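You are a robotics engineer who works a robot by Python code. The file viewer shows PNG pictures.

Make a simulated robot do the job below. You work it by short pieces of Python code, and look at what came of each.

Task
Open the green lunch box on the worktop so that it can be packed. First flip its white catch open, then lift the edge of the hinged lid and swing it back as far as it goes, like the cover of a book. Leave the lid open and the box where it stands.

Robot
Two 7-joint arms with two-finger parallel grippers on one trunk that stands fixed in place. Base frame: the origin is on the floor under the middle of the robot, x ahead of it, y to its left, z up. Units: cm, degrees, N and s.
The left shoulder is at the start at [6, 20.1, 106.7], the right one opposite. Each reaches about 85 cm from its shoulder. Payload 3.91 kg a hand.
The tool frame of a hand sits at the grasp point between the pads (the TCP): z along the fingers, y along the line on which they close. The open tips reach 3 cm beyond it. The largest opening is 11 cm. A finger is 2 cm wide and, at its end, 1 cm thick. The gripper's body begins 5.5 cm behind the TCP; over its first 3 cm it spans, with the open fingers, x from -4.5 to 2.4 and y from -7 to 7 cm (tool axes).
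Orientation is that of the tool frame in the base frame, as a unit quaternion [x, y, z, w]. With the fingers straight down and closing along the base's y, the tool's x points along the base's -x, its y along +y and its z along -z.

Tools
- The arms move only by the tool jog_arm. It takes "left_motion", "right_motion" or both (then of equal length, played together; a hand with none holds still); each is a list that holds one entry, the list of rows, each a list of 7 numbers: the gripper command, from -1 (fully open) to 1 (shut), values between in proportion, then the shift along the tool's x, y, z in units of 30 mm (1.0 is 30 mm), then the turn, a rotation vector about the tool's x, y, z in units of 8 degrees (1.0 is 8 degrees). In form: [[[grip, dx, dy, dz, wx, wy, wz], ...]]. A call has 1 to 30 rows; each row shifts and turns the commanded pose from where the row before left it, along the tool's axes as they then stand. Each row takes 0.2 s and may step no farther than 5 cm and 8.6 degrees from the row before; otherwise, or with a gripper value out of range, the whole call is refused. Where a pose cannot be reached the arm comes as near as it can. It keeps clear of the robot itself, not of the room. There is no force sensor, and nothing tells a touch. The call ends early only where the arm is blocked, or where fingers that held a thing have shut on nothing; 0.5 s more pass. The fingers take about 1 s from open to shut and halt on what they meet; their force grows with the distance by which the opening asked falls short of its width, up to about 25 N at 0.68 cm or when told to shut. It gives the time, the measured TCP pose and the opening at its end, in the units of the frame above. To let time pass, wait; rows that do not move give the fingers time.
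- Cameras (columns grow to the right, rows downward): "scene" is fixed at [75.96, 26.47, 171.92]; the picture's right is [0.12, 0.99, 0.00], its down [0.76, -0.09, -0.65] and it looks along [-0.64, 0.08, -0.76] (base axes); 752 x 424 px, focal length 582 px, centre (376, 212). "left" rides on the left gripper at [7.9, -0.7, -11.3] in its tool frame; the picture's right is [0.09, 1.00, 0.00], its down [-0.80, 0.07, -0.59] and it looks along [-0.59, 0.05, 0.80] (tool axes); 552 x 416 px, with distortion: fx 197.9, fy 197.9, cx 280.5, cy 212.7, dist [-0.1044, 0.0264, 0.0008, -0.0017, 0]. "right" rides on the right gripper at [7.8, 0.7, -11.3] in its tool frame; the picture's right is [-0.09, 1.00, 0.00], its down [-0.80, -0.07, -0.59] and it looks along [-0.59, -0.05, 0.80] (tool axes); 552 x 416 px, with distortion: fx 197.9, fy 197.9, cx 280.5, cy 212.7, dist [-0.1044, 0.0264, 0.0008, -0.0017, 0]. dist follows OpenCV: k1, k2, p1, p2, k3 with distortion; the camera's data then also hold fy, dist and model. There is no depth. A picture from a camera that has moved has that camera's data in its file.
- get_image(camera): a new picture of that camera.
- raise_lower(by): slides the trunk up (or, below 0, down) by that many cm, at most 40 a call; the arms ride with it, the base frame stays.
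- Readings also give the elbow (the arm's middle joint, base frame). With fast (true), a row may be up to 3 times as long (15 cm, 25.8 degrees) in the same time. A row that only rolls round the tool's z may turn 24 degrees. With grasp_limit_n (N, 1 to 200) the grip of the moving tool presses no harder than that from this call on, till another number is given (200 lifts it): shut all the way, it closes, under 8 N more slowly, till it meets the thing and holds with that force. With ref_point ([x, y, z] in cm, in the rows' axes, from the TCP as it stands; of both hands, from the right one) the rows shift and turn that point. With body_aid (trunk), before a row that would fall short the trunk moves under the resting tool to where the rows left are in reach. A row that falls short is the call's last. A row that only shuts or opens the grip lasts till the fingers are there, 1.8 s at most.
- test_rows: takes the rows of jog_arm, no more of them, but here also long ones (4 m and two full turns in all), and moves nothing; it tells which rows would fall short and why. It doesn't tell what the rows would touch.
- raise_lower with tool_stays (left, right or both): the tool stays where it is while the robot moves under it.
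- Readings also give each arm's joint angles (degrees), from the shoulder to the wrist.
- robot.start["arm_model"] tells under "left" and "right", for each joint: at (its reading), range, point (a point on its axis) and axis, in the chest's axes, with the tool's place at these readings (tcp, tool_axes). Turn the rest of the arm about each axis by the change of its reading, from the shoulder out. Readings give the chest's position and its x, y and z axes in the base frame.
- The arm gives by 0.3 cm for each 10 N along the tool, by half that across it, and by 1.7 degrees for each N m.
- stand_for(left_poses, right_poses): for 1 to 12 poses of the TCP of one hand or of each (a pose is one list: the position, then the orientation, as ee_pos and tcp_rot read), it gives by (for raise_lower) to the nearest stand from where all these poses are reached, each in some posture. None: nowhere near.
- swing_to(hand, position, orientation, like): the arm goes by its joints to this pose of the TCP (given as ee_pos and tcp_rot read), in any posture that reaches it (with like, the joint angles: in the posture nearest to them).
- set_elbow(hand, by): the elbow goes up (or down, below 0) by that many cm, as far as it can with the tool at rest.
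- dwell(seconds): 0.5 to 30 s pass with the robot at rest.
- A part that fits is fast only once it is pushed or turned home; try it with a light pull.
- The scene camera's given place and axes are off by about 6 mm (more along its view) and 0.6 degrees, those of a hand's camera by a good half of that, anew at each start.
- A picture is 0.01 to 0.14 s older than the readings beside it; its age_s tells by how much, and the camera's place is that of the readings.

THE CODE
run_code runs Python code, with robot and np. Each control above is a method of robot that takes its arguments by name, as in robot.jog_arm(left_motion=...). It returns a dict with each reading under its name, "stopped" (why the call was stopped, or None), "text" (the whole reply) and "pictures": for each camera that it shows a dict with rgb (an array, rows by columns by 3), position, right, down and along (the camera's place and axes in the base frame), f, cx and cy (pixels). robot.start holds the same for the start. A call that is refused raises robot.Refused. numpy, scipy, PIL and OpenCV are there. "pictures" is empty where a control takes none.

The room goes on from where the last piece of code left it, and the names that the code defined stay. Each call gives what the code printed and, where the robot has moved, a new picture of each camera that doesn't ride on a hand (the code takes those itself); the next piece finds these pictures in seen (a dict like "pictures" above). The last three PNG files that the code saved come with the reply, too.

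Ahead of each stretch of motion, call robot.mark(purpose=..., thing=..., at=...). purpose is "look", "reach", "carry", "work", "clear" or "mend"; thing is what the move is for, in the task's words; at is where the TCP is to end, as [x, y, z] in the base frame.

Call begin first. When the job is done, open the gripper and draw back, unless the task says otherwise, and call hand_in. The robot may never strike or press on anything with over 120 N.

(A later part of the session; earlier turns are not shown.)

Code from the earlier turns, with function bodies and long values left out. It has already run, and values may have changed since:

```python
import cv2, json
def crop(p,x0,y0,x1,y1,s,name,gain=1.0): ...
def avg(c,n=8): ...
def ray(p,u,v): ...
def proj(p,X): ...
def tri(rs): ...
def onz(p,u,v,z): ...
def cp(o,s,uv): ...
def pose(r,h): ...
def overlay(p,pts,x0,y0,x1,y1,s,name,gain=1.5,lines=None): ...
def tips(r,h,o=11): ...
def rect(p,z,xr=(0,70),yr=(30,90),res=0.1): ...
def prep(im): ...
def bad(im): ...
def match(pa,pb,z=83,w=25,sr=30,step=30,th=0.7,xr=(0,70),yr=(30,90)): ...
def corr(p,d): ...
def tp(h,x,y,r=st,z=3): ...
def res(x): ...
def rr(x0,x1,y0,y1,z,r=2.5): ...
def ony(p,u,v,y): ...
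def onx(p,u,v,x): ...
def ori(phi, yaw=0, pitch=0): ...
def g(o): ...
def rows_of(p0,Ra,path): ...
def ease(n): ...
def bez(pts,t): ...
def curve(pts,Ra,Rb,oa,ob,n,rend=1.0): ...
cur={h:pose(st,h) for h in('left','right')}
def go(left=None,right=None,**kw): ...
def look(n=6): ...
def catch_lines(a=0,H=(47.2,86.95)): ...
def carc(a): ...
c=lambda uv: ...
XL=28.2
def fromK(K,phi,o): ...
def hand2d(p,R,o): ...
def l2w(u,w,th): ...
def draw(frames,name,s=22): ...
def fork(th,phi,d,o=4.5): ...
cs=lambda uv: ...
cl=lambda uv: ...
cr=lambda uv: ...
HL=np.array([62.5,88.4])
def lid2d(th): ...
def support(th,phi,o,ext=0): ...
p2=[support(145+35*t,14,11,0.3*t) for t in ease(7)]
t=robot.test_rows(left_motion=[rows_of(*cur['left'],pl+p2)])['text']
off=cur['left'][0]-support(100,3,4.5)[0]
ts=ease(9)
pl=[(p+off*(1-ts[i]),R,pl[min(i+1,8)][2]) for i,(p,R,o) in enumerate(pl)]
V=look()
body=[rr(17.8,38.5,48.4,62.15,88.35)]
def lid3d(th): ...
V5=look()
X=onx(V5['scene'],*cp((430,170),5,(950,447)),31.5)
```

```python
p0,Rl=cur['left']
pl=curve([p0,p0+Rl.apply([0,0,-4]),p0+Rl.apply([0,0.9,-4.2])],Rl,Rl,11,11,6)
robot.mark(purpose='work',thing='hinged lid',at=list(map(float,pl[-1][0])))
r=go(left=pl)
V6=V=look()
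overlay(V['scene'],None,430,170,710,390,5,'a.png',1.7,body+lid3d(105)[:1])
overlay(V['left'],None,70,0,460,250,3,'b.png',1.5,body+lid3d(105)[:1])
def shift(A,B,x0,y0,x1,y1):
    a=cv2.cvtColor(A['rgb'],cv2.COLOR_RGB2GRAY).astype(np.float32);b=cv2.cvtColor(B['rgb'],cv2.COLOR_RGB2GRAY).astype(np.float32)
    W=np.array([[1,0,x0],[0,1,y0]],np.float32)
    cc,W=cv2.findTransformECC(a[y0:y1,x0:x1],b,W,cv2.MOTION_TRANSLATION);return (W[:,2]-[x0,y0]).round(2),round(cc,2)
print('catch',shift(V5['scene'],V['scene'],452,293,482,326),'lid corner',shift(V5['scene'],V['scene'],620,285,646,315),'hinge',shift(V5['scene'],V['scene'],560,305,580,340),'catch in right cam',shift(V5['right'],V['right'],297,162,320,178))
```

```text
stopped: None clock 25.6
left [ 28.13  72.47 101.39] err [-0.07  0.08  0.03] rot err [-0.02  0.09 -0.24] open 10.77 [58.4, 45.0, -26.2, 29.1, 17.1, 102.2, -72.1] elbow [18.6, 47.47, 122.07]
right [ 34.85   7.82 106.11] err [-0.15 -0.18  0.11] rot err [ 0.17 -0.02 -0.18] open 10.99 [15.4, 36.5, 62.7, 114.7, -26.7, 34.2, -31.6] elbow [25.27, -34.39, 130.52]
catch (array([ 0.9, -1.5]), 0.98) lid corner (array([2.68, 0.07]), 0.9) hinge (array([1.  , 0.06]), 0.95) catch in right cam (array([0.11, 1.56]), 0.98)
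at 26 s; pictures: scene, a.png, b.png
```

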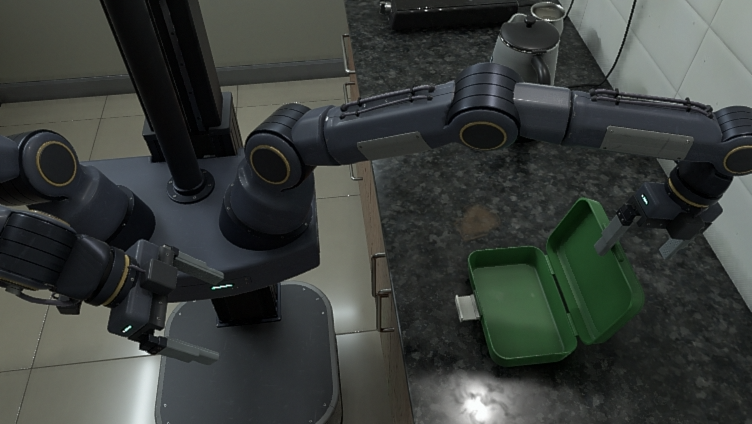

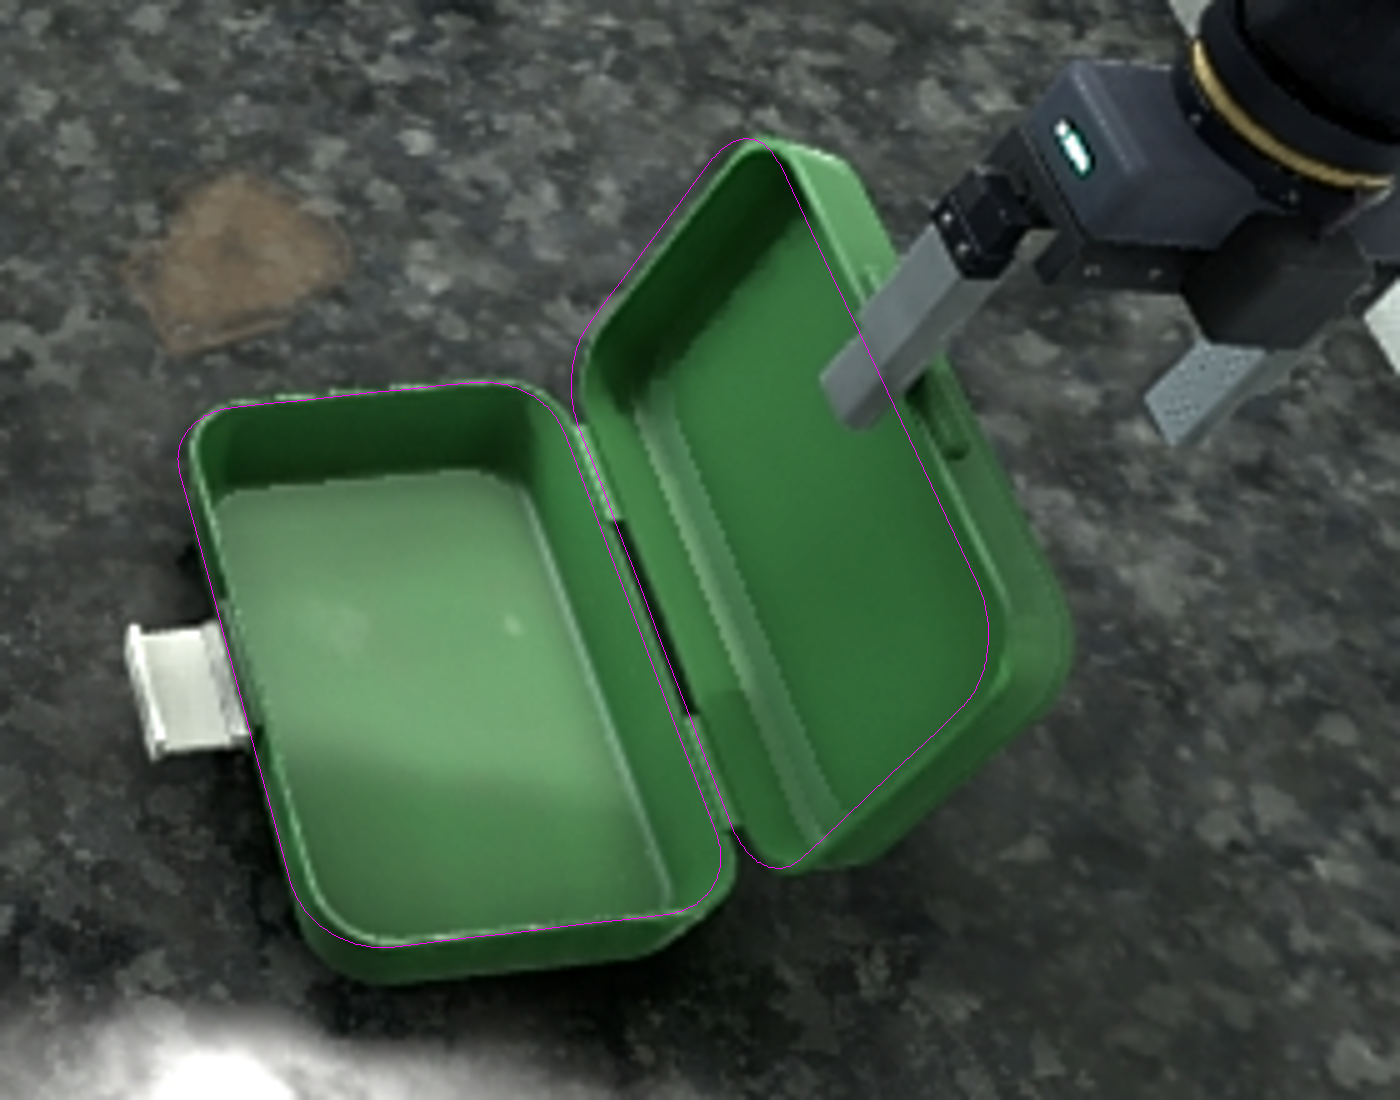

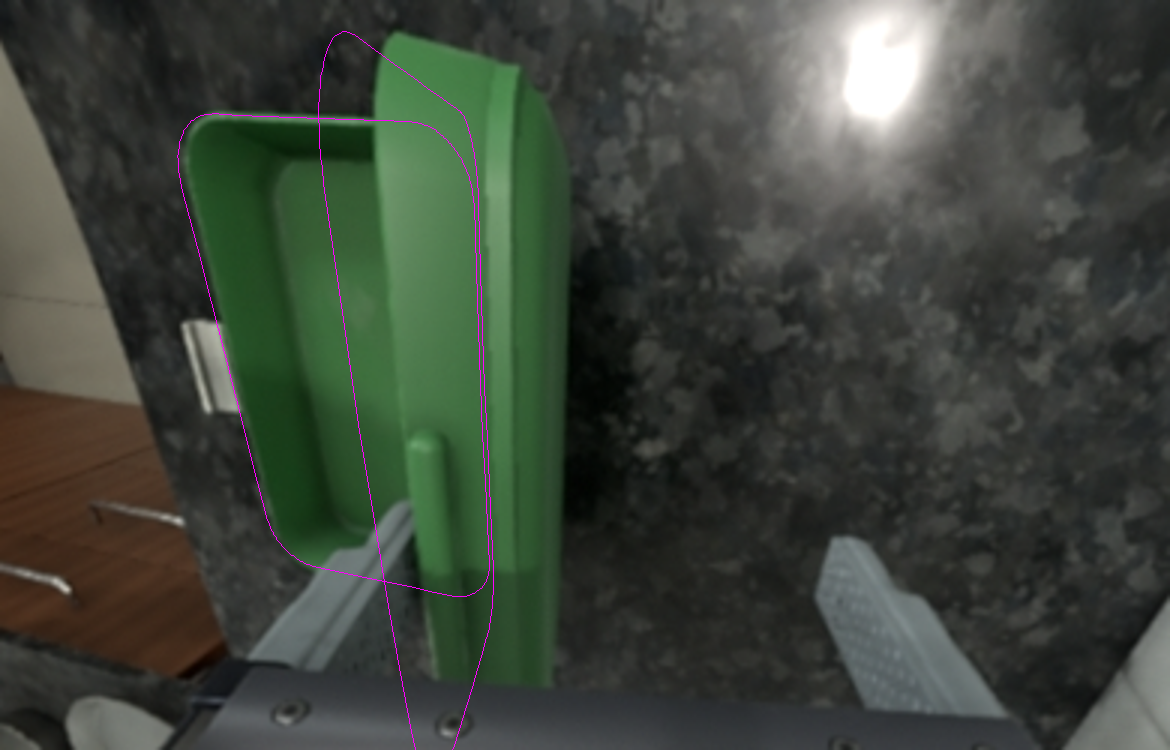

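```python
p0,Rl=cur['left']
pl=curve([p0,p0+[0,-3.0,0.8],[XL,72,109],[XL,64,116]],Rl,ori(4),11,11,11)
print(np.array([np.r_[(p+R.apply([0,-5.5,3]))[1:],(p+R.apply([0,5.5,3]))[1:]] for p,R,o in pl]).round(1))
robot.mark(purpose='clear',thing='hinged lid',at=list(map(float,pl[-1][0])))
r=go(left=pl)
V=look()
overlay(V['scene'],None,430,170,710,390,5,'a.png',1.7,body+lid3d(105)[:1])
crop(V['left'],70,0,460,250,3,'b.png',1.5)
print('catch',shift(V5['scene'],V['scene'],452,293,482,326),'lid corner',shift(V5['scene'],V['scene'],620,285,646,315),'hinge',shift(V5['scene'],V['scene'],560,305,580,340))
```

```text
[[ 66.1  99.8  76.8  97.2]
 [ 65.7 100.   76.4  97.5]
 [ 65.2 100.6  76.   98.3]
 [ 64.8 101.7  75.6  99.6]
 [ 64.4 103.3  75.3 101.4]
 [ 63.9 105.3  74.7 103.7]
 [ 63.  107.6  73.9 106.2]
 [ 61.6 109.8  72.6 108.7]
 [ 60.1 111.7  71.1 110.7]
 [ 58.8 112.9  69.8 112.1]
 [ 58.3 113.4  69.3 112.6]]
stopped: None clock 28.2
left [ 28.    63.83 116.06] err [-0.2  -0.17  0.06] rot err [-0.24 -0.12 -0.11] open 10.76 [35.3, 18.6, -33.5, 52.2, 3.9, 97.3, -65.2] elbow [14.85, 36.91, 134.62]
right [ 34.84   7.81 106.1 ] err [-0.16 -0.19  0.1 ] rot err [ 0.17 -0.02 -0.18] open 10.99 [15.3, 36.6, 62.5, 114.7, -26.8, 34.1, -31.6] elbow [25.66, -34.48, 130.21]
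catch (array([0.3 , 0.07]), 0.98) lid corner (array([-0.44, -1.21]), 0.84) hinge (array([0.67, 0.16]), 0.8)
at 28 s; pictures: scene, a.png, b.png
```

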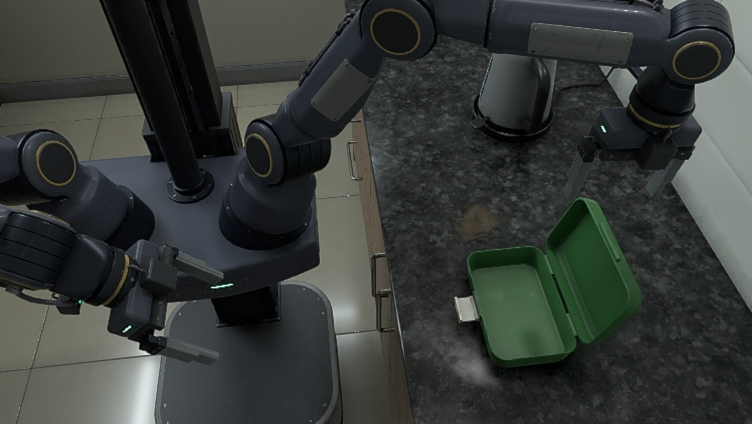

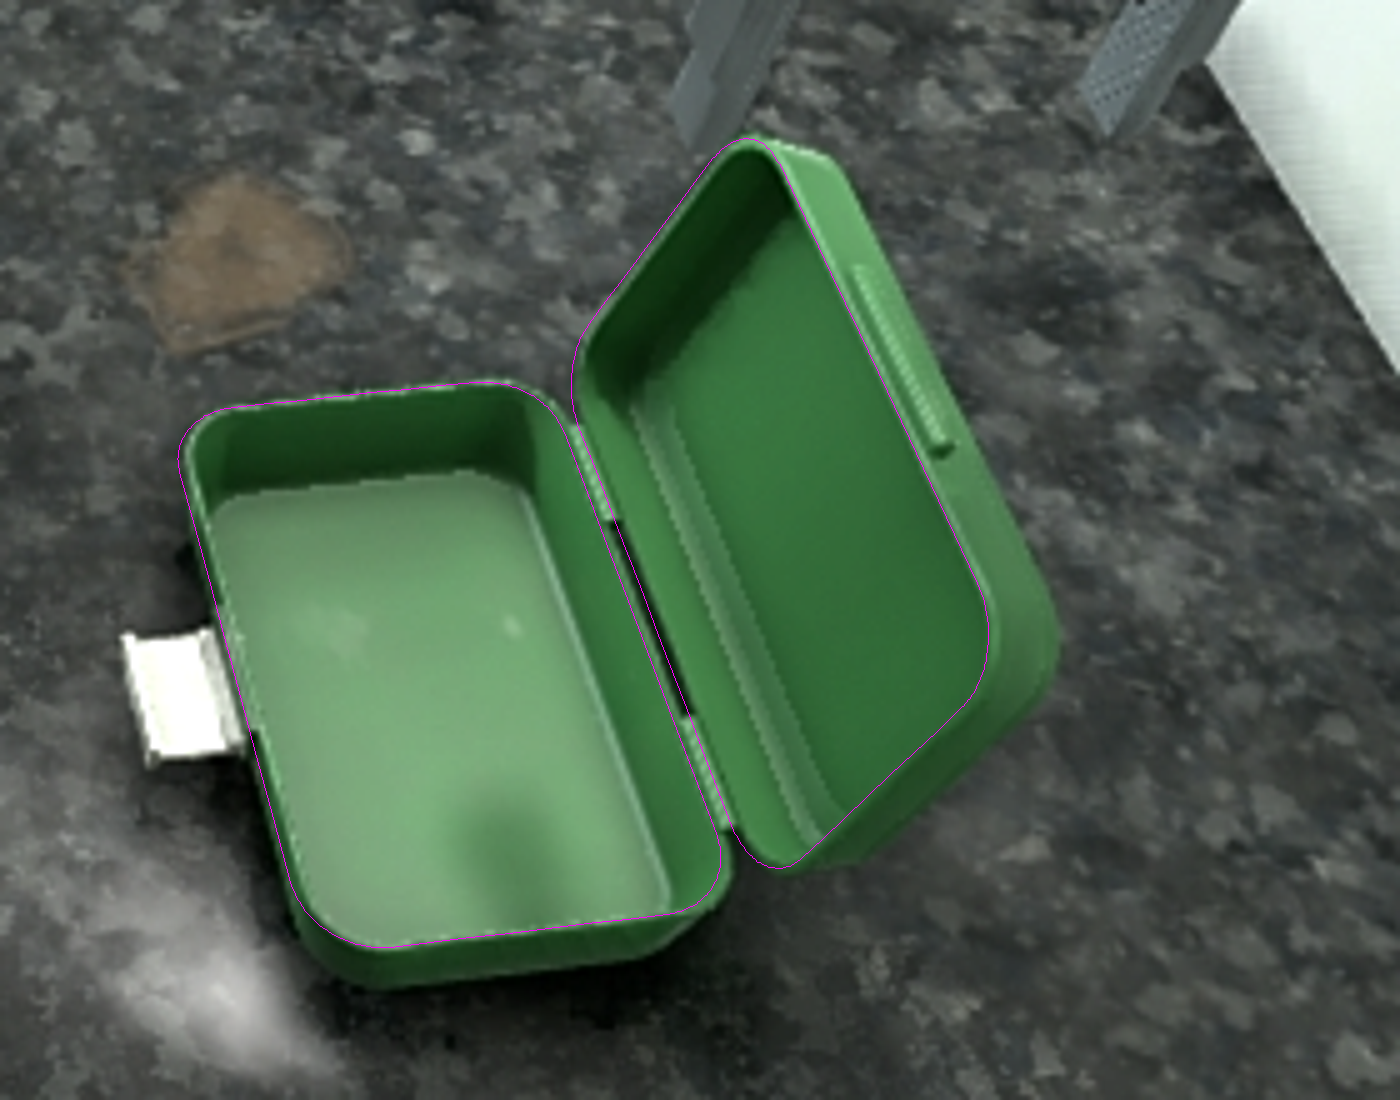

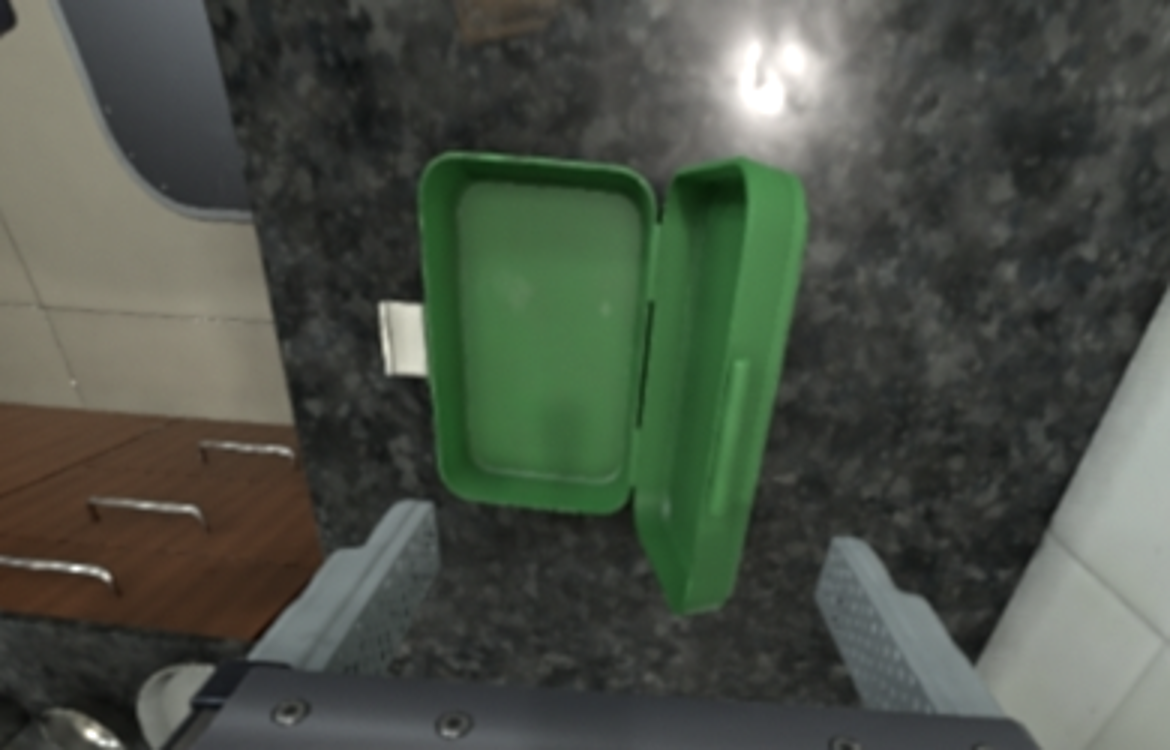

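Request:
hand_in()

```text
Handed in.
```

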